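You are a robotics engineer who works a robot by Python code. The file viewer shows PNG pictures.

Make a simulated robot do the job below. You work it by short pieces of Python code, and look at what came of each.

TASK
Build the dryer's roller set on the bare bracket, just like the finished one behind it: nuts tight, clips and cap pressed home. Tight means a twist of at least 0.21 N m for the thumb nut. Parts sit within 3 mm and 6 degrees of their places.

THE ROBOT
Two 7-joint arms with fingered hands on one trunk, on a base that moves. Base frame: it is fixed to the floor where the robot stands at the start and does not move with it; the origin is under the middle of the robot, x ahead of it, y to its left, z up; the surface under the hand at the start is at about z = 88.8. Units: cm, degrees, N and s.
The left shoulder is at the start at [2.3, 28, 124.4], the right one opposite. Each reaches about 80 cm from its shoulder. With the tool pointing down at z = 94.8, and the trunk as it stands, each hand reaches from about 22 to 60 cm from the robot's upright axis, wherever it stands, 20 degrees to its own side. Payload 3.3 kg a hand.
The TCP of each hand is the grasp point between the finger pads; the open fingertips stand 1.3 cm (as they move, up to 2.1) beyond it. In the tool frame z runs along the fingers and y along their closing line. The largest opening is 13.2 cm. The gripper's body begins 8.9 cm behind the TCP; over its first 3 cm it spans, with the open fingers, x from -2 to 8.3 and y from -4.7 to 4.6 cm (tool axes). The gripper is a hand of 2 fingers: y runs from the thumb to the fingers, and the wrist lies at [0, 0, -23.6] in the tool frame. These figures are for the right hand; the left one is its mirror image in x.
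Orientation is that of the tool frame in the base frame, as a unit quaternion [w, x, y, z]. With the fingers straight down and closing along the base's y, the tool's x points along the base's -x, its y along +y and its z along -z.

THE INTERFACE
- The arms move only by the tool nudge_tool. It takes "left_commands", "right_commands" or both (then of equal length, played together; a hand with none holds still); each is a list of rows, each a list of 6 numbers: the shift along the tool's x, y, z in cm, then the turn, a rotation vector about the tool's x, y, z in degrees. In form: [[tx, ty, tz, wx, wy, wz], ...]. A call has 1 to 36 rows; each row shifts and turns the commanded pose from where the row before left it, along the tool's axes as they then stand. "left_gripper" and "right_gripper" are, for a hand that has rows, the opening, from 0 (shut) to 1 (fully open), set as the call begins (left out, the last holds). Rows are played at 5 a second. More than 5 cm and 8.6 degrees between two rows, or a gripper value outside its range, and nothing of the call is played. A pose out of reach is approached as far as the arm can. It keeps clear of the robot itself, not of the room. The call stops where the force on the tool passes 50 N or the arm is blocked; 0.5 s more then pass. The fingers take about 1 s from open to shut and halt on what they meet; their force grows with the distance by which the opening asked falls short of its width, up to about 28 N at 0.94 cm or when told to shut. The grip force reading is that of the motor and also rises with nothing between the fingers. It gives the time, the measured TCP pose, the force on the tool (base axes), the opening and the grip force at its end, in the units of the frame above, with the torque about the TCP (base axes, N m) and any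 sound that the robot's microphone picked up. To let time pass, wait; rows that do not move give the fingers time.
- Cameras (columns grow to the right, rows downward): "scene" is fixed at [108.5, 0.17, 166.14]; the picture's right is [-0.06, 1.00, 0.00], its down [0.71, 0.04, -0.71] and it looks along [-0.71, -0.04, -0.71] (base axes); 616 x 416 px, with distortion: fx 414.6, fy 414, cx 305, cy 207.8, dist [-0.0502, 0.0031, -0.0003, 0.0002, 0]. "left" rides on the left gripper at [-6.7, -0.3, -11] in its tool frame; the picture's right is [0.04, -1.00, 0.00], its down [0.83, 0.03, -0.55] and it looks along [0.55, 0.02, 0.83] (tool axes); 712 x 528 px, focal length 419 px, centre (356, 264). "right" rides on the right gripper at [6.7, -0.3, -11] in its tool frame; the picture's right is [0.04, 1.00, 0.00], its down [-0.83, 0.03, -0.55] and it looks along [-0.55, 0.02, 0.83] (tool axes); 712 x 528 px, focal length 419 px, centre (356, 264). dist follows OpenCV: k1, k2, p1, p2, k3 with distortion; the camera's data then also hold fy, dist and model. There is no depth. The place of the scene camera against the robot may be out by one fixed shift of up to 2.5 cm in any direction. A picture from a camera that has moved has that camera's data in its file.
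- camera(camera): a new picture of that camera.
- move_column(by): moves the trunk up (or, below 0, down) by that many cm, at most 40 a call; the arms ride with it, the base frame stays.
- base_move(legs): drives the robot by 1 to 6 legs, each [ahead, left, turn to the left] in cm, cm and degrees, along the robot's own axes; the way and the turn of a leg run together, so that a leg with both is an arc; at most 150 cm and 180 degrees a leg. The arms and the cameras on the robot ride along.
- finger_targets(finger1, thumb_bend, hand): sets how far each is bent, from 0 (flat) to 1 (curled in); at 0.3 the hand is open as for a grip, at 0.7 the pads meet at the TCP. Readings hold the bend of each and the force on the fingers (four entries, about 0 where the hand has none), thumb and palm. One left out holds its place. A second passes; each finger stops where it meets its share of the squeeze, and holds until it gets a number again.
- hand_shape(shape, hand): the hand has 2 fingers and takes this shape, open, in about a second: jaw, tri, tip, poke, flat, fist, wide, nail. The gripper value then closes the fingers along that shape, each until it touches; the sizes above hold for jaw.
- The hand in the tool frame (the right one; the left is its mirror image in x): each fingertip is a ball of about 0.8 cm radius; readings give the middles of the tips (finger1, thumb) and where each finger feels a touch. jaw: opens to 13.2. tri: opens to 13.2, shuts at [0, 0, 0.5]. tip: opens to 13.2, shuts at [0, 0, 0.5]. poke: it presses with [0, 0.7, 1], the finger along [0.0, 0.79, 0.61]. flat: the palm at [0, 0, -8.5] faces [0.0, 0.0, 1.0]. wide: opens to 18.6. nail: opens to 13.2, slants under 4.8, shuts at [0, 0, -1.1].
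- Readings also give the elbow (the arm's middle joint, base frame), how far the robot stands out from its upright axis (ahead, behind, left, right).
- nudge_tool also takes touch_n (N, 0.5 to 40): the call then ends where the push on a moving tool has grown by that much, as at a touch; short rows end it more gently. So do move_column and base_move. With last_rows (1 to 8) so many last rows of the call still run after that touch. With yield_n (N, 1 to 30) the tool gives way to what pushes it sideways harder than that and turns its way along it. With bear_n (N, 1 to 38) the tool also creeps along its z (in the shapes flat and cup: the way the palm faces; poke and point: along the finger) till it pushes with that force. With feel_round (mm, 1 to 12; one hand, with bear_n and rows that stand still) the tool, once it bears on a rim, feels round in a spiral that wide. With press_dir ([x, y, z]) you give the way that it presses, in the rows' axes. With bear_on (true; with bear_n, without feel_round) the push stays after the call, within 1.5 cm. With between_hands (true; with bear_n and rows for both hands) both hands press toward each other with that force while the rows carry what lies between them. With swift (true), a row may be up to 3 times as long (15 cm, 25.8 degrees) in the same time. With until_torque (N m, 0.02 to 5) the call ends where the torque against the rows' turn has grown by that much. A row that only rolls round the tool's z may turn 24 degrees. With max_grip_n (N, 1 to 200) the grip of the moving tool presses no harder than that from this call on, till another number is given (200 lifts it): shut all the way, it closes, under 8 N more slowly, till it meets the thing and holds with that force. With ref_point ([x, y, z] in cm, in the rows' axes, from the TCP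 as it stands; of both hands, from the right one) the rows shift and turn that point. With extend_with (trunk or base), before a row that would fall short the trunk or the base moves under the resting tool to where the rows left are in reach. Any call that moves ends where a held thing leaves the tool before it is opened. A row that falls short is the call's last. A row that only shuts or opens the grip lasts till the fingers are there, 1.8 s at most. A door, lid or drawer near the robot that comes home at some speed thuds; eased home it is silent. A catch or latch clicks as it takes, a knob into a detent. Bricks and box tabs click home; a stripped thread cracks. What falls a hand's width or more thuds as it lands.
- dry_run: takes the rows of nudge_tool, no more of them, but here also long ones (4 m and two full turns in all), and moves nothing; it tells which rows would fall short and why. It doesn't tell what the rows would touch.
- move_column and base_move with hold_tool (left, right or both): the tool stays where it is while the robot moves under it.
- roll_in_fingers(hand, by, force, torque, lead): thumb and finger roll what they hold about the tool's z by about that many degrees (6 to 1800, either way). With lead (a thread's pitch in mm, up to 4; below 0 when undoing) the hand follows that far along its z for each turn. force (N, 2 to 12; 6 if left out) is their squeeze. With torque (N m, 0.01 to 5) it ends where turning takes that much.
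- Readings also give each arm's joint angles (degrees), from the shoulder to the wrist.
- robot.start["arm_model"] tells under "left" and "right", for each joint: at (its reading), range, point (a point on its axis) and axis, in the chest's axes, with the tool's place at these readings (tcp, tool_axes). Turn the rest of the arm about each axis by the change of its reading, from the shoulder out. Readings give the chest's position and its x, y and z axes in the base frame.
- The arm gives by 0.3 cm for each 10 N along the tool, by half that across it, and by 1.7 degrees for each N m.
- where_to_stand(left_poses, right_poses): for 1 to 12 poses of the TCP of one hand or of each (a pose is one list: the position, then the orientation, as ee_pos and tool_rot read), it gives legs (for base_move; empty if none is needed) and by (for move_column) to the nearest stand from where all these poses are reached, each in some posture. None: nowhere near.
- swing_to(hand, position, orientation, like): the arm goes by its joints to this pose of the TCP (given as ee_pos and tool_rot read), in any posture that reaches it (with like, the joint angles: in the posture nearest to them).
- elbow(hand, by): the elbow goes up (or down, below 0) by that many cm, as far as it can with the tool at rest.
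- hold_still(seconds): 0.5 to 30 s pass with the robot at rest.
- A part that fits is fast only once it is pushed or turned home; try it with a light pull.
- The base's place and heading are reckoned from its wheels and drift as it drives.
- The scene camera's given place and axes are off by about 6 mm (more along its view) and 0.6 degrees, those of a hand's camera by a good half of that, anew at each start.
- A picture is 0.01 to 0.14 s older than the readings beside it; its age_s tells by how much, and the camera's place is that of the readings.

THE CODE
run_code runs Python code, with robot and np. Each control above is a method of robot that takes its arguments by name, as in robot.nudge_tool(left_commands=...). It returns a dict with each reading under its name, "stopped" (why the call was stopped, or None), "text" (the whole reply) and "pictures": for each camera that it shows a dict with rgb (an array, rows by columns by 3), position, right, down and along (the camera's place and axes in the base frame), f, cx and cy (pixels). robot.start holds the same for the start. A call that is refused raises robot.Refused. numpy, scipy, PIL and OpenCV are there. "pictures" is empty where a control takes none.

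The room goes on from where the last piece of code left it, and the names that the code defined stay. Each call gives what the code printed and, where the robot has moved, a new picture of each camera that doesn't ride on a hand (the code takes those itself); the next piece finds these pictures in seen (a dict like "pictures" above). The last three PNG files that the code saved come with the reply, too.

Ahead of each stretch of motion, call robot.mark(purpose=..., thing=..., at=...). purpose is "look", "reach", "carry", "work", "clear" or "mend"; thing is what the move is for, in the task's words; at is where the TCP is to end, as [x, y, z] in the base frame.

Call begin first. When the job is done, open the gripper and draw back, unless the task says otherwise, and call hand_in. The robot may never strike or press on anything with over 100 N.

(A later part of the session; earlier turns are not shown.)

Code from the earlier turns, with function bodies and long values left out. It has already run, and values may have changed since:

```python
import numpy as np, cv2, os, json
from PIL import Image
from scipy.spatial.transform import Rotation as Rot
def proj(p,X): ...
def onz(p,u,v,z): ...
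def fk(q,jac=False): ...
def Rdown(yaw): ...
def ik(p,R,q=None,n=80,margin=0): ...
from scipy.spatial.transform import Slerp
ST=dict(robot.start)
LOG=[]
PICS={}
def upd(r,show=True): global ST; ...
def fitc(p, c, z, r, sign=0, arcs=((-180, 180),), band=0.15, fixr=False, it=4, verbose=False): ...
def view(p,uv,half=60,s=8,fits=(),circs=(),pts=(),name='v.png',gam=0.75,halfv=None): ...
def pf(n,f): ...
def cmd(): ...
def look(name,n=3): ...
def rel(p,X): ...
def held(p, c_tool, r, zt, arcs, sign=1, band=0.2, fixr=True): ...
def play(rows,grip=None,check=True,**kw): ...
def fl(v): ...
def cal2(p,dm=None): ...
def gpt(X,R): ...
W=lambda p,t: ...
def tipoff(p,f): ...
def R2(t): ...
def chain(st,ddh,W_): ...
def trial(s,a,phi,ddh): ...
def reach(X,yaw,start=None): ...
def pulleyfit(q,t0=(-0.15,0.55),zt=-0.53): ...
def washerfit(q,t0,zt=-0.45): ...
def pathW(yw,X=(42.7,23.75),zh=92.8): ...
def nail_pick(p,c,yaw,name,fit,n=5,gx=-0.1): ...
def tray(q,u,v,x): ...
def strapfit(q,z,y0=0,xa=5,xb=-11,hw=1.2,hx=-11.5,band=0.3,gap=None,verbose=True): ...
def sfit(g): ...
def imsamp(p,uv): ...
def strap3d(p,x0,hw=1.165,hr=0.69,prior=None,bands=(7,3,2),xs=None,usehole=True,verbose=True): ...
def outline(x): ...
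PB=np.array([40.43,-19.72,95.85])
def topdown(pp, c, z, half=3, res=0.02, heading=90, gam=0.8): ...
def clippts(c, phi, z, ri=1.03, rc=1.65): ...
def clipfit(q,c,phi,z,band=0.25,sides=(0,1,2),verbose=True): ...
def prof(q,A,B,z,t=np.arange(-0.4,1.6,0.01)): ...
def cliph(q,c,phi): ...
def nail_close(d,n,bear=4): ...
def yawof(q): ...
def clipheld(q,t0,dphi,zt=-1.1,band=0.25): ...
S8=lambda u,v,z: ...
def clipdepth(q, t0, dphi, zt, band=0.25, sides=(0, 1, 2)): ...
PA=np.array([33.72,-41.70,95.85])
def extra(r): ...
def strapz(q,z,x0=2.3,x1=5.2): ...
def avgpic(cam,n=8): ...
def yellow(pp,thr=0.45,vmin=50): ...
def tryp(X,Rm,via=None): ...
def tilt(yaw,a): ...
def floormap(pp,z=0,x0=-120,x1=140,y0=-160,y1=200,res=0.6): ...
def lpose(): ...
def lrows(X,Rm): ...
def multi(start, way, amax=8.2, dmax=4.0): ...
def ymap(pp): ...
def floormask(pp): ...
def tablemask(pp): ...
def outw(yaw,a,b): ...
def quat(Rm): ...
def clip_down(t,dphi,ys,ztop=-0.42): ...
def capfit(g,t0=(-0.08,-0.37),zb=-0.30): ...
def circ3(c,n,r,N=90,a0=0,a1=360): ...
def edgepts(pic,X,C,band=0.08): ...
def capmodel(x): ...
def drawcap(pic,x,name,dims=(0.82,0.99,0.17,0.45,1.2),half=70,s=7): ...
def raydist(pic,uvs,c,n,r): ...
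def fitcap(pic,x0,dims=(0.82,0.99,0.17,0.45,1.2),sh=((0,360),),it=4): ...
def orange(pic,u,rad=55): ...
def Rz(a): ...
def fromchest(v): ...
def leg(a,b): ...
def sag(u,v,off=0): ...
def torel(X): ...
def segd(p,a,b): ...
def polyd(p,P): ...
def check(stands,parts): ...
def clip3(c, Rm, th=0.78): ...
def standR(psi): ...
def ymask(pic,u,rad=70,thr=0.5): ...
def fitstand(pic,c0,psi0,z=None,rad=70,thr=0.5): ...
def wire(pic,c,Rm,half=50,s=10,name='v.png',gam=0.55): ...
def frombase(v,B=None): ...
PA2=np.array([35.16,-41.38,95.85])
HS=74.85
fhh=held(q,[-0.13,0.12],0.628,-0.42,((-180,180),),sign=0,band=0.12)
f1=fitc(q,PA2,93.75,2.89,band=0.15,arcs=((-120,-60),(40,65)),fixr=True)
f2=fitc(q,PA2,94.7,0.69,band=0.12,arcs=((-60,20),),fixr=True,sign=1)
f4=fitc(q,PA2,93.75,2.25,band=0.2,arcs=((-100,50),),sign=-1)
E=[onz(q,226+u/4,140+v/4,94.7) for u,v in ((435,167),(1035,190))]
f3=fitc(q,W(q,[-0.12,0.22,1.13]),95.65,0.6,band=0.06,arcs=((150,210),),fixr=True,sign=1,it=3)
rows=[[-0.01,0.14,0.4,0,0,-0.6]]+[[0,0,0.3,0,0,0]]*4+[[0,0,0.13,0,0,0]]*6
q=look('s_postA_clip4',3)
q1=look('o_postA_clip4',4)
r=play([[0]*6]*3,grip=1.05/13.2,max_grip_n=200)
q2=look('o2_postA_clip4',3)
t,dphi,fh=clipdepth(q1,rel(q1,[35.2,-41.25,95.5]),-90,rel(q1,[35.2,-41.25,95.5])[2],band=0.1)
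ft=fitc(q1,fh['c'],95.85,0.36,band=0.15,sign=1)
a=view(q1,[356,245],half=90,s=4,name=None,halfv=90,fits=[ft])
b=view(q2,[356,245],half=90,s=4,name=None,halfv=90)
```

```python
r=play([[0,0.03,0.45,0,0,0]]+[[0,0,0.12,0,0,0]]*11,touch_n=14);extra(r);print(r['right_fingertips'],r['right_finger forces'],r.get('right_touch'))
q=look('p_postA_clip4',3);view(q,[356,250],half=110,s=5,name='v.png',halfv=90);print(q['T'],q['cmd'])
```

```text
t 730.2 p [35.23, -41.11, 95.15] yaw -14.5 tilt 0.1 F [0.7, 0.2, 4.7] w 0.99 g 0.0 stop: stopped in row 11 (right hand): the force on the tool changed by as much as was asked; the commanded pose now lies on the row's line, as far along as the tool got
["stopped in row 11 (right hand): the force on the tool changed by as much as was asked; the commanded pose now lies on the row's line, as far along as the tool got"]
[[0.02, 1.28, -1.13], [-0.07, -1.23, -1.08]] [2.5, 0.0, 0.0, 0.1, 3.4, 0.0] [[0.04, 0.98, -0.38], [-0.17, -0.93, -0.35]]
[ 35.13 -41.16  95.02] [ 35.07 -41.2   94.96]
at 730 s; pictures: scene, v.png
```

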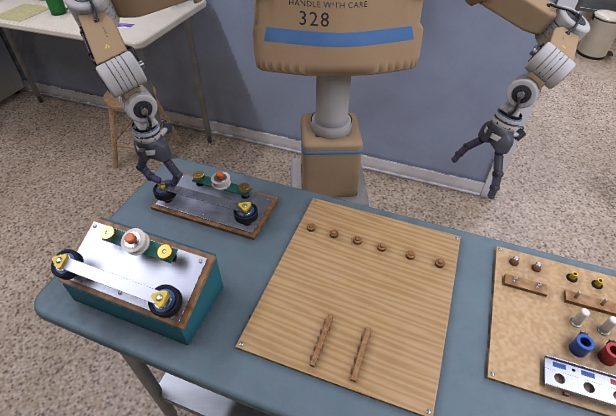

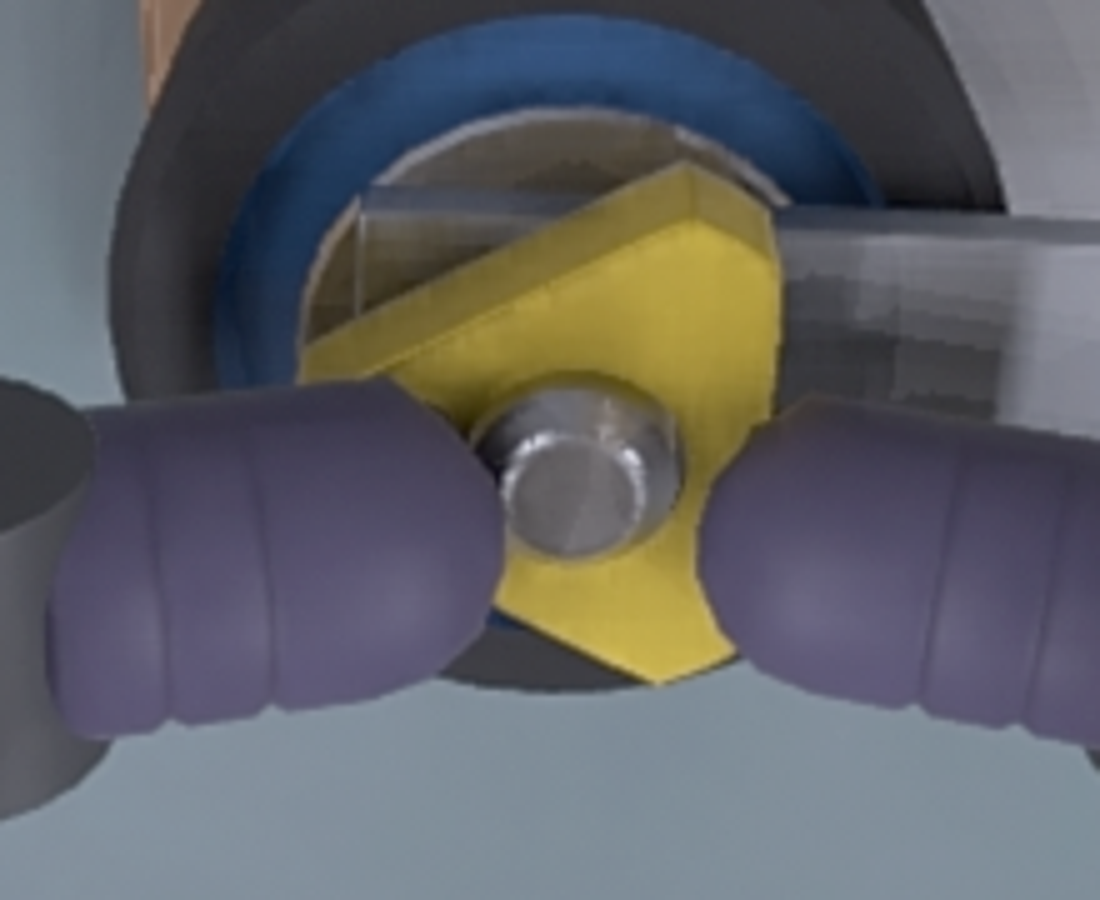

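```python
for i,l in enumerate(LOG):
    h_=[x for x in l.get('text','').split('\n') if 'heard' in x or 'sound' in x]
    if h_: print(i,l['time'],l['right_ee_pos'],h_)
tiles=[]
for k in ('s_postB_clip','o_postB_clip','s_postA_clip','p1_postA_clip','s_postA_clip4','o_postA_clip4'):
    pic=dict(PICS[k]);pic=pic if 'T' in pic else cal2(pic)
    X=PB if 'postB' in k else (PA2 if k.endswith('4') else PA);u=proj(pic,np.r_[X[:2],95.5])[0];tiles.append(view(pic,u+[0,-10],half=70,s=4,name=None,halfv=70));print(k,pic['T'])
Image.fromarray(np.concatenate([np.concatenate(tiles[0::2],1),np.concatenate(tiles[1::2],1)],0)).save('v.png')
```

```text
223 600.7 [40.37, -19.75, 95.15] ['heard: snap']
235 627.2 [29.24, -28.13, 95.17] ['heard: snap']
247 664.9 [39.6, -78.44, 85.14] ['heard: thud']
s_postB_clip [ 40.38 -19.75  95.14]
o_postB_clip [ 40.27 -19.85  97.29]
s_postA_clip [ 34.05 -41.52  95.05]
p1_postA_clip [ 34.05 -41.53  94.7 ]
s_postA_clip4 [ 35.09 -41.34  95.01]
o_postA_clip4 [ 35.02 -41.18  95.94]
at 730 s; pictures: v.png
```

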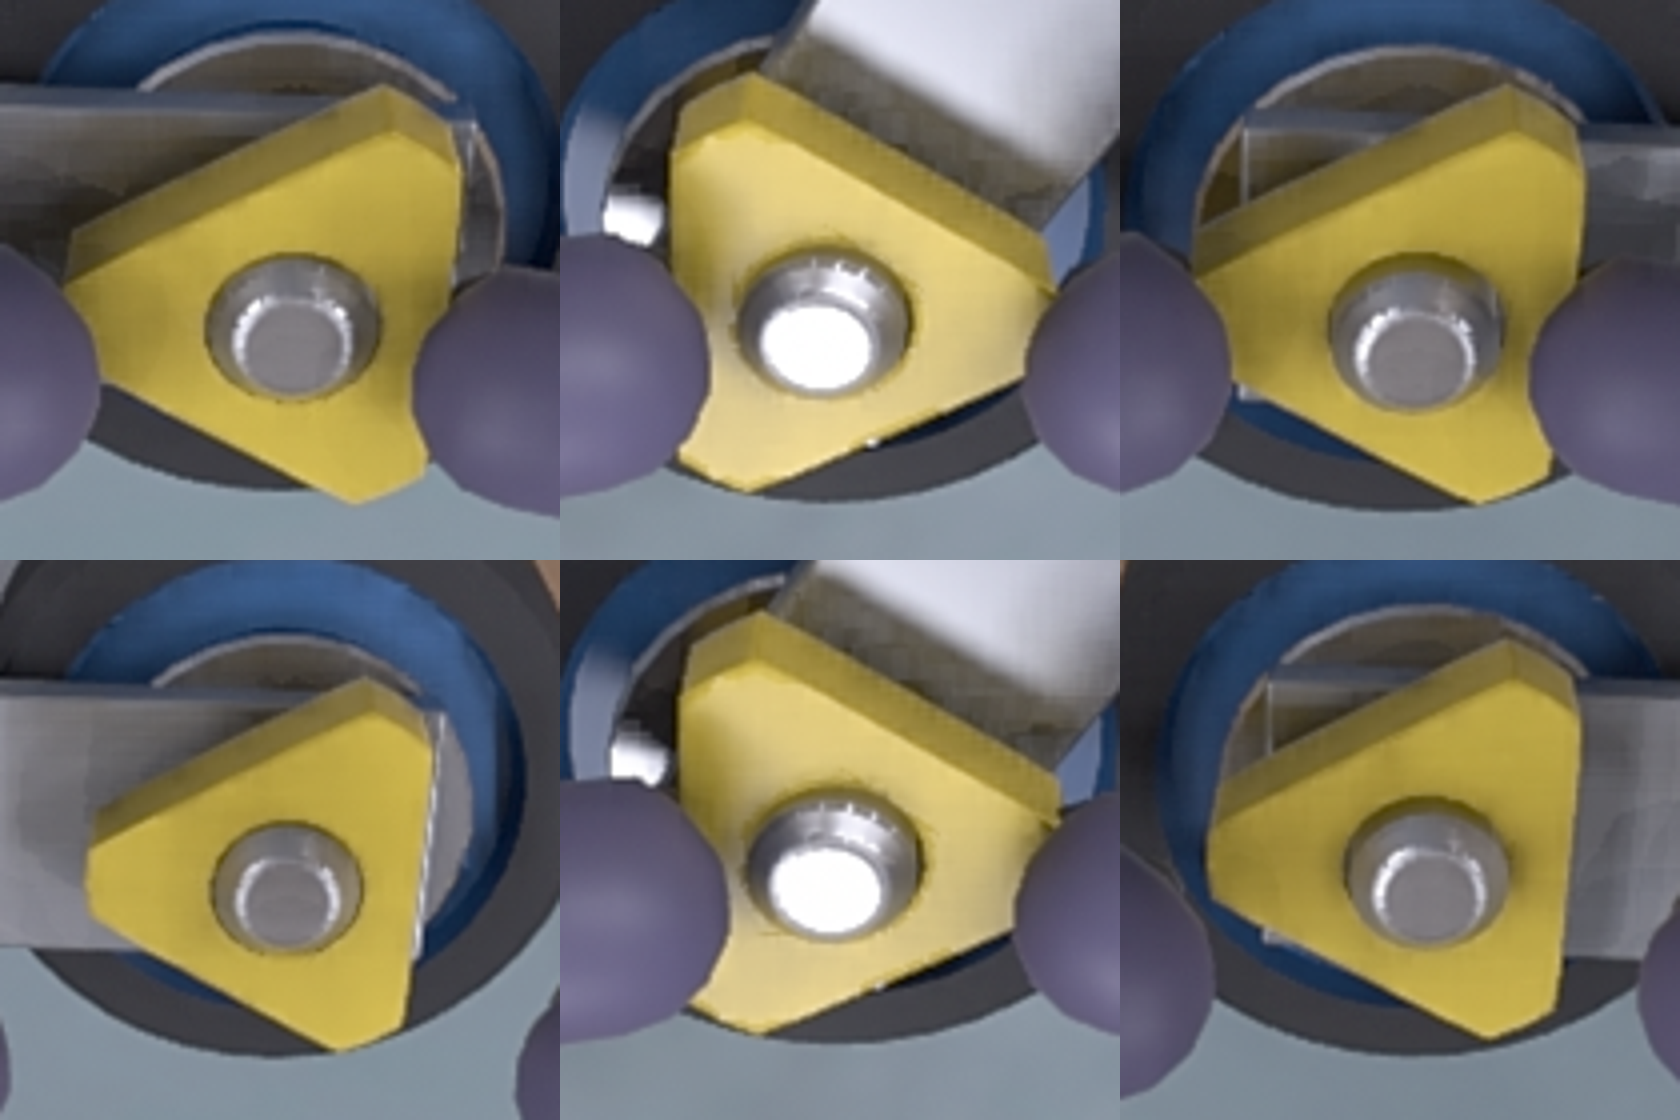

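```python
r=upd(robot.nudge_tool(right_commands=[[0,-0.04,0.1,0,0,0]]+[[0]*6]*5,bear_n=22));extra(r);print(r['right_fingertips'],r['right_finger forces'],r.get('right_touch'),r.get('right_mean force'))
q=look('p2_postA_clip4',3);view(q,[356,250],half=110,s=5,name='v.png',halfv=90);print(q['T'],q['cmd'])
```

```text
t 731.9 p [35.14, -41.12, 94.71] yaw -14.6 tilt 0.2 F [-1.8, -3.7, 29.7] w 1.33 g 8.4 stop: None
[]
[[-0.02, 1.15, -1.39], [0.02, -1.26, -1.47]] [12.3, 0.1, 0.0, 0.0, 18.1, 0.0] [[-0.04, 0.71, -0.85], [-0.02, -1.01, -0.75]] [-0.19, -1.61, 17.15]
[ 35.15 -41.16  94.4 ] [ 35.08 -41.23  93.94]
at 732 s; pictures: scene, v.png
```

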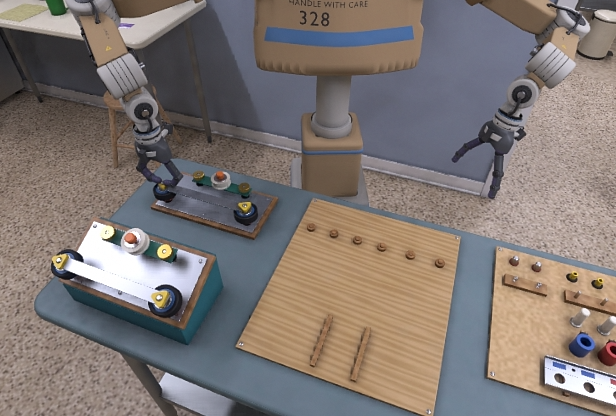

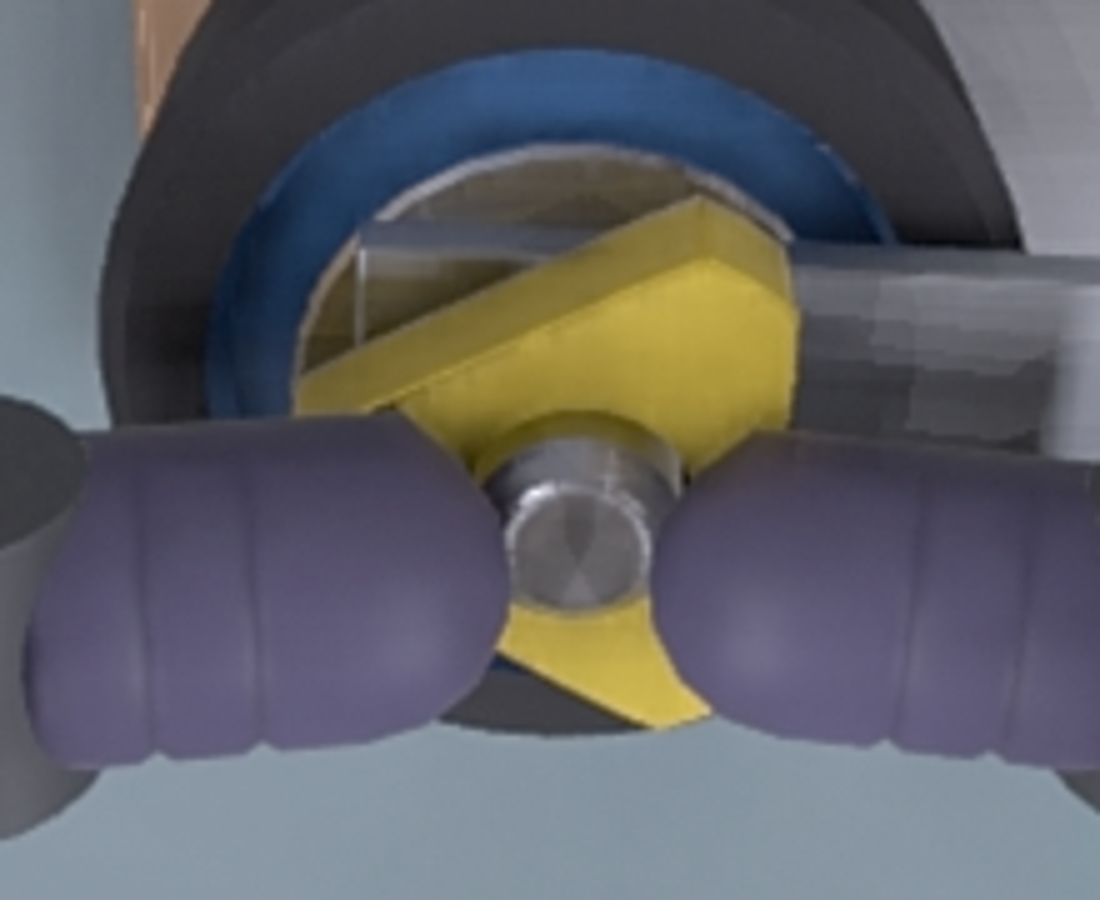

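```python
robot.mark(purpose='clear',thing='yellow clip',at=fl([35.08,-41.23,97.2]))
r=play([[0,0,-0.7,0,0,0],[0,0,-1.0,0,0,0]]);extra(r)
r=play([[0,0,-0.9,0,0,0],[0,0,-0.7,0,0,0]],grip=3.7/13.2);extra(r)
q=look('o3_postA_clip4',6);print(q['T'],q['cmd'])
pb=cal2(dict(PICS['o_postB_clip']))
a=view(q,proj(q,[35.13,-41.2,95.5])[0]+[0,-20],half=85,s=5,name=None,halfv=95);b=view(pb,proj(pb,np.r_[PB[:2],95.5])[0]+[0,-20],half=85,s=5,name=None,halfv=95);Image.fromarray(np.concatenate([a,b],1)).save('v.png')
print(list(PICS.keys()))
```

```text
t 733.3 p [35.04, -41.11, 95.73] yaw -14.5 tilt 0.3 F [0.6, 0.2, 0.0] w 0.92 g 0.1 stop: stopped in row 2 (right hand): the held thing left the tool; the commanded pose is now the measured one
['stopped in row 2 (right hand): the held thing left the tool; the commanded pose is now the measured one']
t 734.2 p [35.12, -41.31, 97.3] yaw -14.5 tilt 0.1 F [-0.4, 0.2, -0.5] w 3.47 g 0.1 stop: None
[]
[ 34.98 -41.21  97.23] [ 35.07 -41.23  97.35]
['r0', 'r1', 'r2', 'r3', 'h_sp2', 'g_sp2', 'c_sp2', 'g_sp2b', 'm1', 'g_sp2c', 'c_sp2c', 'h_studB', 'i_studB', 's_studB', 'h_sp1', 'c_sp1', 'h_studA', 's_studA', 'h_sp3', 'g_sp3', 'c_sp3', 'h_postB', 's_postB', 'h_sp4', 'g_sp4', 'c_sp4', 'h_postA', 'h_postA2', 's_postA', 'h_red1', 'g_red1', 'c_red1', 'h_postA_red', 's_postA_red', 'o_postA_red', 'h_red2', 'g_red2', 'c_red2', 'h_postB_red', 's_postB_red', 'h_bush1', 'g_bush1', 'c_bush1', 'h_postA_bush', 's_postA_bush', 'h_roll1', 'g_roll1', 'c_roll1', 'h_postA_roll', 's_postA_roll', 'h_w1', 'g_w1', 'c_w1', 'h_postA_w', 's_postA_w', 'o_postA_w', 'h_arm', 'g_arm', 'c_arm', 'h_studs_arm', 's_arm', 'o_arm', 'h_nut1', 'g_nut1', 'c_nut1', 'h_studA_nut', 's_studA_nut', 's2_studA_nut', 'r1_studA_nut', 'r2_studA_nut', 'r3_studA_nut', 'r4_studA_nut', 'r5_studA_nut',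 'r6_studA_nut', 'r7_studA_nut', 'r8_studA_nut', 'r9_studA_nut', 't0_studA_nut', 't1_studA_nut', 't2_studA_nut', 't3_studA_nut', 't4_studA_nut', 't5_studA_nut', 't6_studA_nut', 'h_nut2', 'g_nut2', 'c_nut2', 'h_studB_nut', 's_studB_nut', 'r1_studB_nut', 'r2_studB_nut', 'r3_studB_nut', 'r4_studB_nut', 't1_studB_nut', 't2_studB_nut', 't3_studB_nut', 't4_studB_nut', 't5_studB_nut', 'h_red3', 'g_red3', 'c_red3', 'h_pin_red', 's_pin_red', 'o_pin_red', 'st2', 'h_bush2', 'g_bush2', 'c_bush2', 'h_postB_bush', 's_postB_bush', 'h_roll2', 'g_roll2', 'c_roll2', 'h_postB_roll', 's_postB_roll', 'h_pulley', 'g_pulley', 'c_pulley', 'h_pin_pulley', 's_pin_pulley', 'h_w3', 'g_w3', 'g2_w3', 'c_w3', 'l_w3', 'h_postB_w', 's_postB_w', 'o_postB_w', 'h_w2', 'g_w2', 'c_w2', 'l_w2', 'h_pin_w', 's_pin_w', 'o_pin_w', 'h_strap', 'g_strap', 'c_strap', 'l_strap', 'g_strap2', 'g2_strap2', 'c_strap2', 'c_strap3', 'd_strap', 'd2_strap', 'g_strap4', 'g2_strap4', 'c_strap4', 'l_strap4', 'h_posts_strap', 'i_posts_strap', 's_posts_strap', 'o_strap', 'h_clip1', 'g_clip1', 'c_clip1', 'l_clip1', 'l_clip1b', 'h_postA_clip', 'm_clip1', 'h_clip1b', 'g_clip1b', 'c_clip1b', 'l_clip1c', 'h_postA_clip2', 's_postA_clip', 'p1_postA_clip', 'p2_postA_clip', 'p3_postA_clip', 'p4_postA_clip', 'search0', 'search1', 'h_clip2', 'g_clip2', 'c_clip2', 'l_clip2', 'h_postB_clip', 's_postB_clip', 'o_postB_clip', 'h_cap', 'h_cap2', 'g_cap', 'c_cap', 'l_cap', 'h_pin_cap', 's_pin_cap', 's_pin_cap2', 'o_pin_cap', 'u_pin_cap', 'u2_pin_cap', 'p_pin_cap', 'done_cap', 'floor0', 'floor1', 'h_clip1f', 'g_clip1f', 'c_clip1f', 'l_clip1f', 'l2_clip1f', 'h_postA_clip3', 'search2', 'floor2', 'floor3', 'h_clip1s', 'g_clip1s', 'c_clip1s', 'l_clip1s', 'l2_clip1s', 'back_clip1s', 's_clip1s', 'o_clip1s', 't_clip1s', 'g_clip1t', 'c_clip1t', 'l_clip1t',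 'h_postA_clip4', 's_postA_clip4', 'o_postA_clip4', 'o2_postA_clip4', 'p_postA_clip4', 'p2_postA_clip4', 'o3_postA_clip4']
at 734 s; pictures: scene, v.png
```

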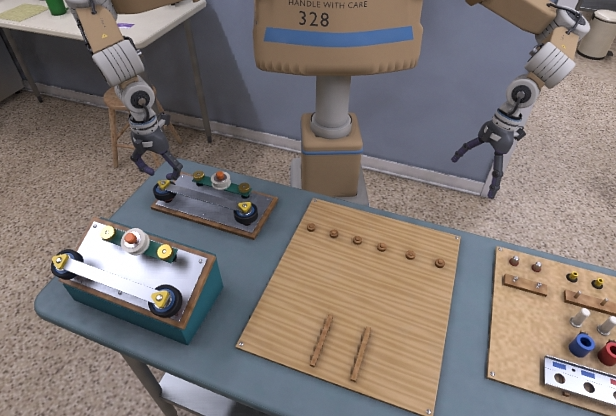

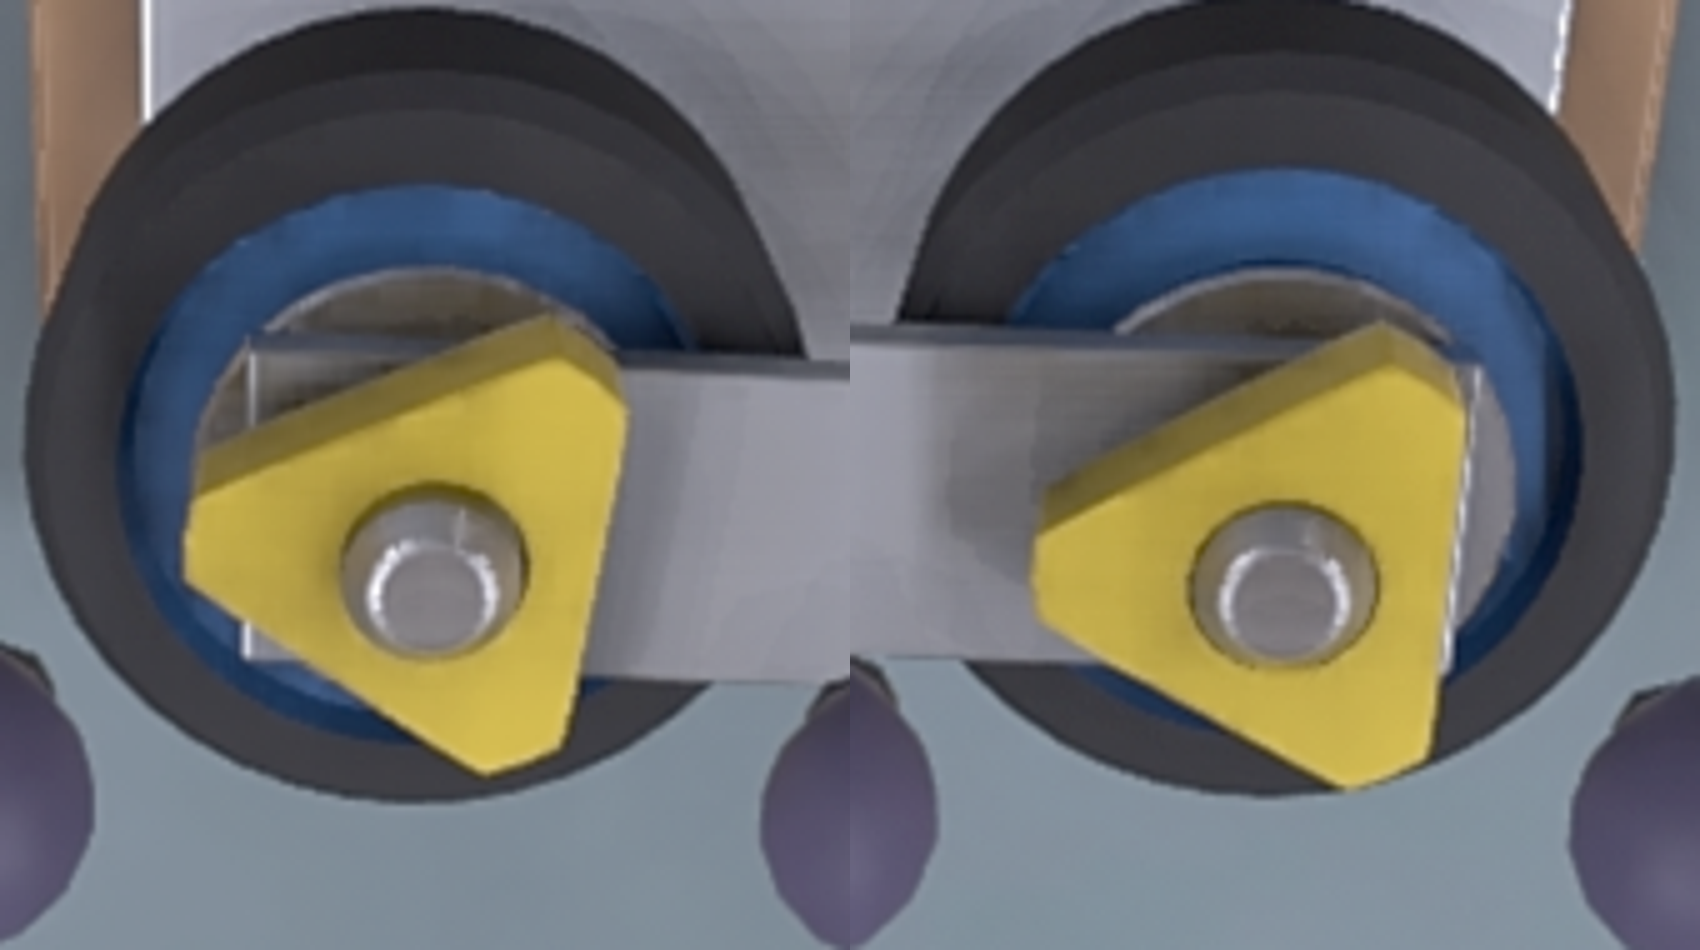

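```python
def getp(k):
    pic=dict(PICS[k]);return pic if 'T' in pic else cal2(pic)
rowsim=[]
for ks in (('c_clip1f','l_clip1f','l2_clip1f'),('c_clip1t','l_clip1t','h_postA_clip4')):
    T_=[]
    for k in ks:
        a=view(getp(k),[356,265],half=70,s=4,name=None,halfv=60,gam=0.7)
        for yy in range(0,480,60): a[yy,::4]=(0,255,0)
        for xx in range(0,560,70): a[::4,xx]=(0,255,0)
        T_.append(a)
    rowsim.append(np.concatenate(T_,1))
Image.fromarray(np.concatenate(rowsim,0)).save('v.png')
s=avgpic('scene',6)
# layout in the present frame: scene picture, shifted so that post A agrees
XA=onz(s,163.5,185.5,95.85);print('post A in scene',XA);
for nme,uv,z in [('board nl',(314,199),88.75),('board nr',(461,235),88.75),('board fl',(237,346),88.75),('peg1',(311,227),89.5),('peg2',(334,233),89.5),('peg3',(357,239),89.5),('peg4',(382,246),89.5),('edge',(300,189),88),('edge2',(470,233),88),('brk nr',(278,197),89.5),('brk fr',(256,236),89.5),('rib1',(330,315),89.7),('rib2',(368,328),89.7)]: print(nme,np.round(onz(s,uv[0],uv[1],z),1))
```

```text
post A in scene [ 32.39 -40.47  95.85]
board nl [27.7 -2.2 88.8]
board nr [38.5 35.  88.8]
board fl [ 70.9 -15.6  88.8]
peg1 [38.7 -2.4 89.5]
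peg2 [40.3  3.3 89.5]
peg3 [42.   8.9 89.5]
peg4 [43.8 14.9 89.5]
edge [23.1 -6.3 88. ]
edge2 [37.1 37.8 88. ]
brk nr [ 28.3 -11.8  89.5]
brk fr [ 42.4 -15.7  89.5]
rib1 [63.4  2.7 89.7]
rib2 [65.9 10.5 89.7]
at 734 s; pictures: v.png
```

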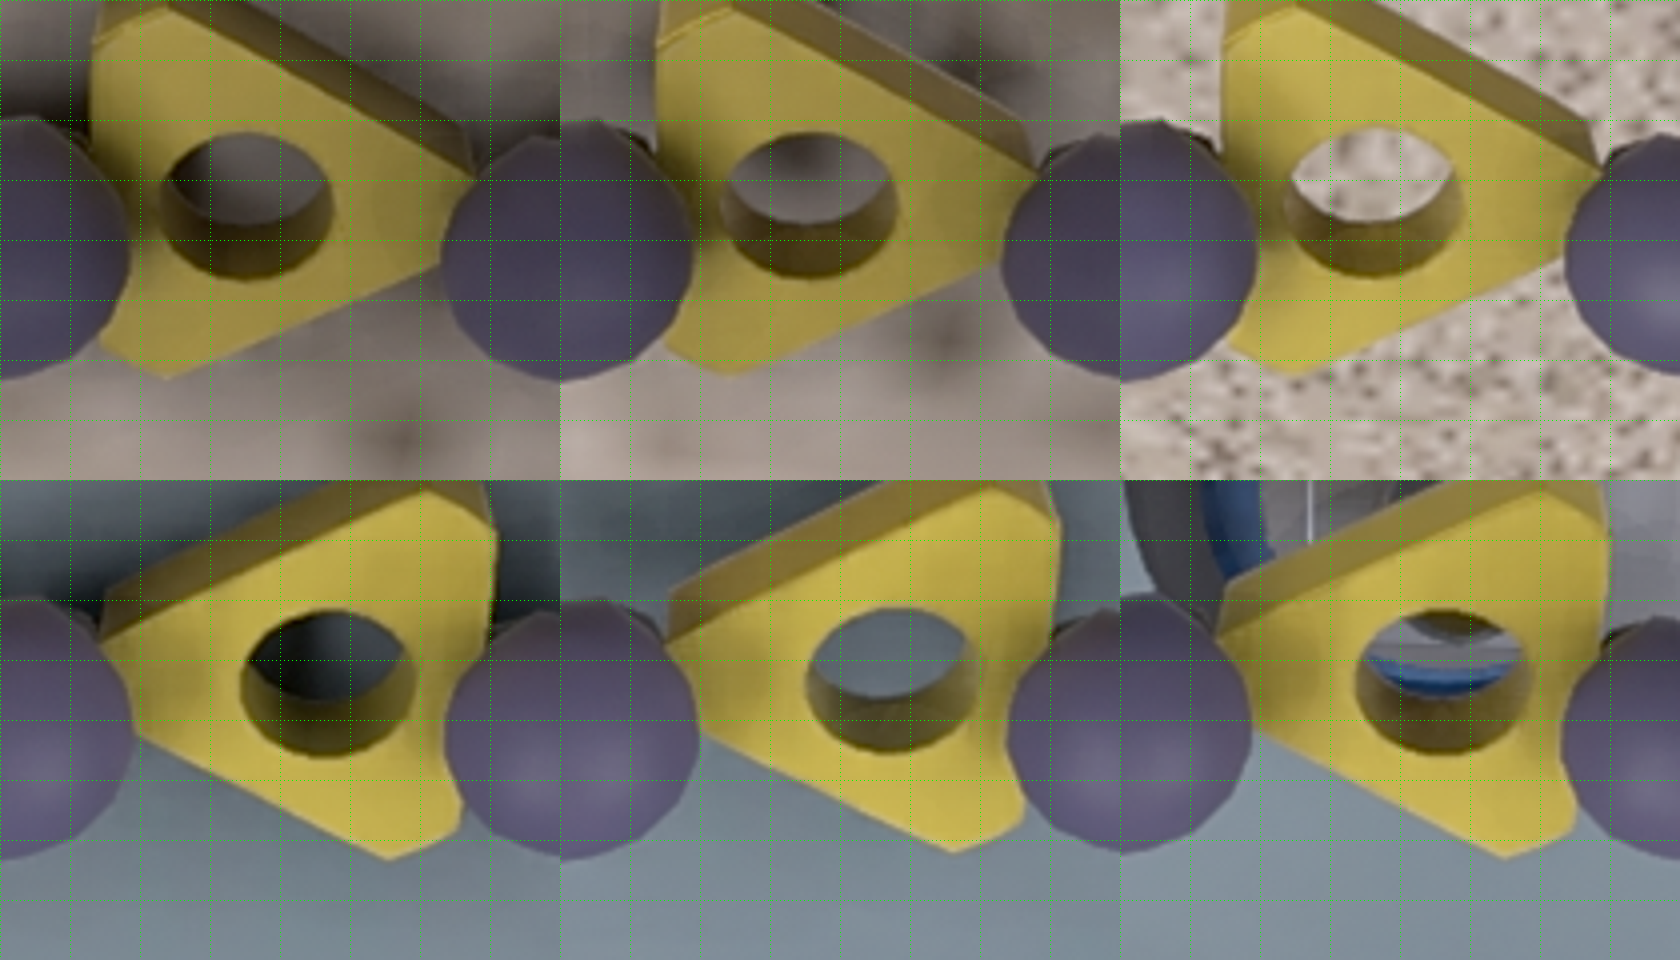

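```python
from scipy.ndimage import gaussian_filter
def face(k,guess=None):
    pic=getp(k);ys=[y for y in yellow(pic) if y[1]>800];u=min(ys,key=lambda y:np.hypot(y[0][0]-356,y[0][1]-240))[0]
    z,phi=guess;X=onz(pic,u[0],u[1]+5,z)
    fh=fitc(pic,X,z,0.628,band=0.3,sign=1,fixr=True);
    im=topdown(pic,fh['c'],z,half=1.8,res=0.01,heading=yawof(pic)+90,gam=1).astype(float);L=im[...,:2].mean(2)
    m=((im[...,0]>1.5*im[...,2])&(L>0.8*np.median(L[130:230,80:110]))).astype(float)
    lo=gaussian_filter(L*m,14)/np.maximum(gaussian_filter(m,14),1e-3);hp=gaussian_filter((L/np.maximum(lo,1)-1)*m,1.5)
    return np.clip(128+hp*3000,0,255).astype(np.uint8)
ks=[('g_clip1',89.53),('h_clip1',89.53),('g_clip2',89.53),('h_clip2',89.53),('g_clip1b',88.81),('h_clip1b',88.81),('g_clip1f',0.75),('h_clip1f',0.72),('g_clip1t',88.78),('t_clip1s',88.81),('o3_postA_clip4',95.48),('o_postB_clip',95.6)]
T_=[face(k,(z,0)) for k,z in ks]
Image.fromarray(np.concatenate([np.concatenate(T_[i:i+4],1) for i in (0,4,8)],0)).save('v.png')
```

```text
at 734 s; pictures: v.png
```

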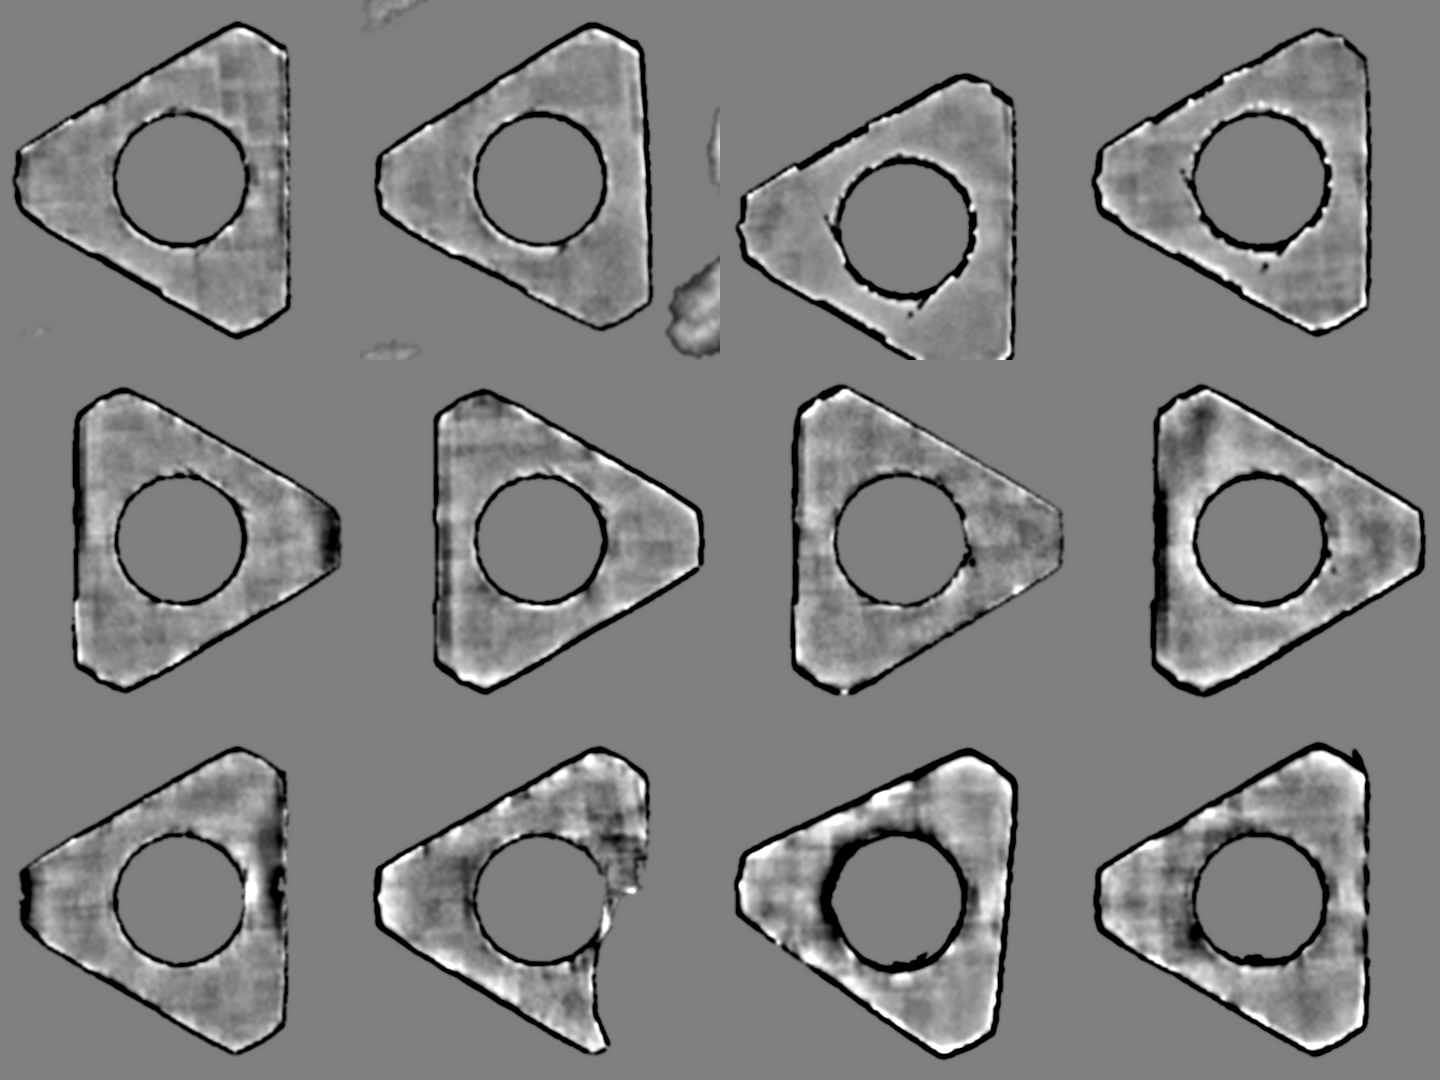

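```python
print(ST['right_joint angles'],ST['chest position'],ST['robot x, y, heading'])
bh=ST['robot x, y, heading'][2];CH=np.array(ST['chest position'])
def iktrack(way,q=None,CHp=None,verbose=True,margin=2):
    q=np.array(ST['right_joint angles'],float) if q is None else q.copy();CHp=CH if CHp is None else CHp;worst=0;out=[]
    for (p0,R0),(p1,R1) in zip(way[:-1],way[1:]):
        sl=Slerp([0,1],Rot.from_matrix([R0,R1]))
        for u in np.linspace(0,1,7)[1:]:
            q,e=ik(Rz(bh).T@(np.array(p0)*(1-u)+np.array(p1)*u-CHp),Rz(bh).T@sl(u).as_matrix(),q,margin=margin);worst=max(worst,e)
        out.append((np.round(q).astype(int).tolist(),round(e,2),np.round(CHp+Rz(bh)@fk(q,True)[3][3]).tolist(),np.round(CHp+Rz(bh)@fk(q,True)[3][5]).tolist()))
    if verbose:
        for o in out: print('    ',*o)
    return worst,q
c,R=cmd()
for ypick,yrel in ((160,180),(160,205),(100,170),(-80,-130),(-80,-150),(-20,-120)):
    print(ypick,yrel)
    way=[(c,R),(c+[0,0,2],Rdown((ypick-15)/2)),(np.array([35.1,-41.2,95.1]),tilt(ypick,-15)),(np.array([36,-38,100]),tilt(ypick,-8)),(np.array([38,-15,100]),tilt((ypick+yrel)/2,40)),(np.array([38.5,3.5,93]),tilt(yrel,80)),(np.array([38.5,3.5,90.5]),tilt(yrel,86))]
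    iktrack(way)
```

```text
[75.1, 73.7, -94.3, 109.3, -73.7, -10.1, 56.0] [1.49, -0.13, 136.99] [1.04, 0.47, 7.0]
160 180
     [81, 74, -97, 111, -76, -8, -29] 0.0 [20.0, -54.0, 135.0] [35.0, -41.0, 123.0]
     [80, 61, -106, 85, -74, 9, -130] 0.0 [25.0, -50.0, 133.0] [41.0, -43.0, 118.0]
     [86, 65, -102, 102, -79, 3, -116] 0.0 [24.0, -51.0, 136.0] [39.0, -39.0, 123.0]
     [97, -19, -142, 126, -82, -38, -10] 0.01 [32.0, -14.0, 138.0] [23.0, -12.0, 118.0]
     [46, -21, -142, 60, -5, -103, -126] 0.15 [22.0, -14.0, 117.0] [15.0, 3.0, 97.0]
     [43, -21, -145, 56, -11, -102, -118] 2.43 [22.0, -14.0, 116.0] [15.0, 2.0, 95.0]
160 205
     [81, 74, -97, 111, -76, -8, -29] 0.0 [20.0, -54.0, 135.0] [35.0, -41.0, 123.0]
     [80, 61, -106, 85, -74, 9, -130] 0.0 [25.0, -50.0, 133.0] [41.0, -43.0, 118.0]
     [86, 65, -102, 102, -79, 3, -116] 0.0 [24.0, -51.0, 136.0] [39.0, -39.0, 123.0]
     [96, -14, -145, 131, -82, -51, -18] 0.04 [33.0, -16.0, 138.0] [23.0, -16.0, 118.0]
     [50, -21, -145, 68, -81, -103, -54] 1.26 [24.0, -14.0, 118.0] [17.0, -6.0, 98.0]
     [44, -21, -145, 61, -82, -108, -53] 3.75 [22.0, -14.0, 116.0] [15.0, -6.0, 97.0]
100 170
     [80, 74, -95, 111, -77, -8, 1] 0.02 [20.0, -54.0, 135.0] [35.0, -41.0, 123.0]
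     [74, 76, -101, 95, -60, 8, -75] 0.0 [19.0, -54.0, 134.0] [36.0, -47.0, 118.0]
     [82, 73, -97, 108, -73, 0, -59] 0.0 [21.0, -53.0, 135.0] [37.0, -41.0, 123.0]
     [97, -21, -135, 103, -82, -8, -4] 0.09 [31.0, -12.0, 138.0] [27.0, -4.0, 118.0]
     [44, -21, -139, 58, 14, -105, -144] 1.82 [22.0, -14.0, 116.0] [16.0, 6.0, 99.0]
     [41, -21, -141, 53, 19, -103, -146] 5.75 [21.0, -14.0, 116.0] [16.0, 5.0, 98.0]
-80 -130
     [77, 74, -92, 111, -78, -8, 90] 0.01 [20.0, -54.0, 135.0] [35.0, -41.0, 123.0]
     [73, 61, -99, 111, -82, -26, 139] 0.0 [25.0, -50.0, 132.0] [34.0, -35.0, 118.0]
     [87, 62, -104, 116, -82, -13, 141] 0.02 [25.0, -50.0, 136.0] [35.0, -35.0, 123.0]
     [66, 63, -96, 118, -32, -7, 154] 0.0 [24.0, -50.0, 130.0] [34.0, -30.0, 118.0]
     [21, 23, -94, 80, 41, 0, 128] 0.02 [17.0, -35.0, 111.0] [24.0, -14.0, 97.0]
     [16, 15, -91, 60, 46, 16, 133] 0.0 [15.0, -31.0, 109.0] [23.0, -15.0, 92.0]
-80 -150
     [77, 74, -92, 111, -78, -8, 90] 0.01 [20.0, -54.0, 135.0] [35.0, -41.0, 123.0]
     [73, 61, -99, 111, -82, -26, 139] 0.0 [25.0, -50.0, 132.0] [34.0, -35.0, 118.0]
     [87, 62, -104, 116, -82, -13, 141] 0.02 [25.0, -50.0, 136.0] [35.0, -35.0, 123.0]
     [64, 64, -97, 123, -28, -18, 161] 0.01 [23.0, -51.0, 130.0] [32.0, -29.0, 118.0]
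     [14, 9, -95, 72, 63, -11, 121] 0.0 [13.0, -29.0, 109.0] [18.0, -8.0, 97.0]
     [10, 0, -91, 47, 65, 5, 133] 0.0 [11.0, -24.0, 108.0] [18.0, -8.0, 92.0]
-20 -120
     [78, 74, -93, 111, -77, -8, 61] 0.0 [20.0, -54.0, 135.0] [35.0, -41.0, 123.0]
     [67, 78, -98, 121, -59, -33, 63] 0.0 [18.0, -54.0, 133.0] [29.0, -39.0, 118.0]
     [78, 71, -93, 122, -78, -19, 76] 0.0 [21.0, -53.0, 134.0] [33.0, -37.0, 123.0]
     [66, 49, -82, 91, -62, 20, 118] 0.0 [28.0, -45.0, 129.0] [43.0, -29.0, 118.0]
     [13, 25, -69, 81, 12, 12, 117] 0.02 [15.0, -37.0, 111.0] [27.0, -17.0, 97.0]
     [12, 18, -68, 64, 15, 29, 117] 0.0 [14.0, -33.0, 109.0] [27.0, -17.0, 92.0]
at 734 s; pictures: scene
```

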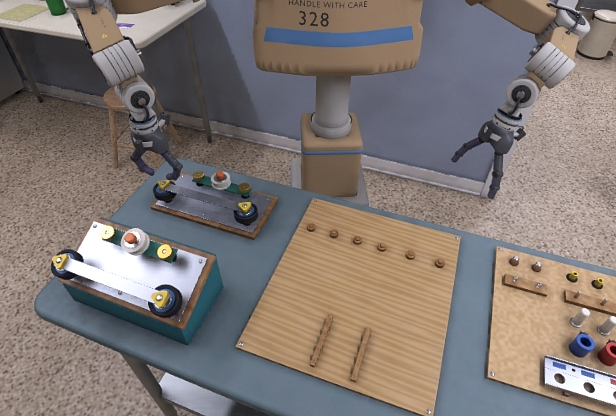

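```python
PAc=np.array([35.13,-41.2,95.25])
def ballpose(X,Rr): return np.array(X)+Rr@np.array([0,0,1.1])
def track2(way,B,cz,q,margin=3):
    CHp=np.array([B[0]+0.3,B[1]-0.3,cz]);worst=0;out=[]
    for (p0,R0),(p1,R1) in zip(way[:-1],way[1:]):
        sl=Slerp([0,1],Rot.from_matrix([R0,R1]))
        for u in np.linspace(0,1,7)[1:]:
            q,e=ik(Rz(B[2]).T@(np.array(p0)*(1-u)+np.array(p1)*u-CHp),Rz(B[2]).T@sl(u).as_matrix(),q,margin=margin);worst=max(worst,e)
        out.append((np.round(q).astype(int).tolist(),round(e,2),np.round(CHp+Rz(B[2])@fk(q,True)[3][3]).tolist()))
    return worst,out
def roll(Rr,a): return Rr@Rot.from_euler('z',a,degrees=True).as_matrix()
q_now=np.array(ST['right_joint angles'],float)
for B,cz in (([1.04,0.47,7],137),([1.04,0.47,7],125),([-6,-25,5],130),([-12,-45,10],130),([-12,-45,10],137),([-14,-55,20],130)):
    R1=tilt(HS,-76);R2=tilt(44.85-180,97)
    way=[(PAc+[0,0,2],Rdown(-15)),(PAc+[0,0,2],Rdown(HS)),(PAc+[0,-2,2],tilt(HS,-40)),(ballpose(PAc,R1),R1),(ballpose(PAc+[0,0,3],R1),R1),(PAc+[0,0,4],roll(tilt(60,-85),90)),(ballpose(PAc+[0,0,3],R2),R2),(ballpose(PAc,R2),R2)]
    w,out=track2(way,B,cz,q_now.copy());print(B,cz,round(w,2))
    for o in out: print('    ',*o)
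```

```text
[1.04, 0.47, 7] 137 0.02
     [78, 73, -99, 108, -72, -9, -34] 0.0 [20.0, -53.0, 134.0]
     [65, 87, -105, 84, -34, 40, -63] 0.0 [14.0, -56.0, 135.0]
     [18, 55, -70, 29, 18, 94, -38] 0.01 [16.0, -49.0, 119.0]
     [14, 64, -69, 45, 22, 87, -33] 0.01 [14.0, -52.0, 123.0]
     [-7, 62, -27, 50, -32, 83, 14] 0.01 [10.0, -52.0, 122.0]
     [6, 48, -35, 25, -63, 99, 69] 0.01 [13.0, -47.0, 117.0]
     [8, 42, -38, 15, -38, 102, 90] 0.01 [14.0, -45.0, 115.0]
[1.04, 0.47, 7] 125 0.02
     [137, 70, -143, 119, -76, 9, -25] 0.0 [19.0, -53.0, 132.0]
     [135, 98, -134, 91, -78, 32, -70] 0.01 [10.0, -56.0, 122.0]
     [22, 77, -86, 60, 65, 77, 6] 0.01 [13.0, -55.0, 117.0]
     [39, 83, -103, 68, 64, 74, 5] 0.02 [13.0, -55.0, 120.0]
     [-28, 82, -39, 75, 70, 63, 95] 0.0 [9.0, -56.0, 119.0]
     [-42, 66, -17, 84, 57, 57, 169] 0.02 [3.0, -54.0, 114.0]
     [-34, 61, -21, 77, 52, 62, 167] 0.02 [3.0, -53.0, 111.0]
[-6, -25, 5] 130 0.02
     [98, 21, -110, 94, -73, 7, 3] 0.0 [27.0, -59.0, 133.0]
     [83, 61, -104, 110, -35, 6, -23] 0.0 [17.0, -76.0, 127.0]
     [51, 58, -101, 89, 13, 34, -35] 0.0 [14.0, -75.0, 119.0]
     [55, 62, -101, 96, 10, 32, -34] 0.01 [13.0, -76.0, 120.0]
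     [30, 64, -83, 103, 23, 23, 52] 0.0 [9.0, -77.0, 117.0]
     [8, 49, -67, 97, 36, 23, 132] 0.0 [4.0, -73.0, 109.0]
     [8, 45, -67, 89, 37, 28, 133] 0.01 [4.0, -71.0, 108.0]
[-12, -45, 10] 130 0.32
     [101, -20, -140, 47, -51, 42, 13] 0.32 [19.0, -57.0, 133.0]
     [94, 26, -122, 95, -20, -1, 3] 0.0 [23.0, -78.0, 131.0]
     [63, 30, -117, 78, 26, 12, -19] 0.0 [20.0, -81.0, 117.0]
     [67, 33, -117, 85, 24, 9, -19] 0.01 [20.0, -82.0, 119.0]
     [44, 36, -93, 94, 26, -1, 52] 0.0 [14.0, -84.0, 112.0]
     [19, 20, -69, 82, 33, 9, 121] 0.0 [6.0, -78.0, 104.0]
     [18, 17, -68, 73, 34, 15, 123] 0.01 [6.0, -77.0, 103.0]
[-12, -45, 10] 137 0.9
     [91, -20, -144, 43, -45, 37, 14] 0.9 [19.0, -57.0, 136.0]
     [86, 21, -129, 86, -10, -1, 0] 0.01 [24.0, -76.0, 134.0]
     [53, 20, -119, 55, 35, 21, -14] 0.02 [17.0, -77.0, 119.0]
     [58, 24, -121, 66, 33, 16, -15] 0.01 [19.0, -78.0, 121.0]
     [36, 28, -90, 76, 28, 11, 51] 0.0 [12.0, -81.0, 115.0]
     [14, 9, -57, 60, 25, 28, 118] 0.0 [4.0, -74.0, 109.0]
     [15, 4, -55, 46, 25, 37, 119] 0.0 [4.0, -71.0, 109.0]
[-14, -55, 20] 130 2.03
     [99, -20, -144, 40, -46, 45, 22] 2.03 [19.0, -61.0, 132.0]
     [94, 21, -122, 89, -21, -5, 13] 0.0 [27.0, -79.0, 131.0]
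     [64, 25, -120, 75, 31, 0, -14] 0.01 [23.0, -82.0, 117.0]
     [68, 28, -120, 82, 28, -3, -13] 0.01 [24.0, -83.0, 119.0]
     [44, 29, -93, 89, 33, -11, 52] 0.0 [19.0, -86.0, 111.0]
     [21, 10, -67, 72, 40, 6, 119] 0.0 [9.0, -79.0, 103.0]
     [20, 6, -66, 62, 40, 13, 122] 0.02 [8.0, -78.0, 103.0]
at 734 s; pictures: none, as the robot has not moved
```

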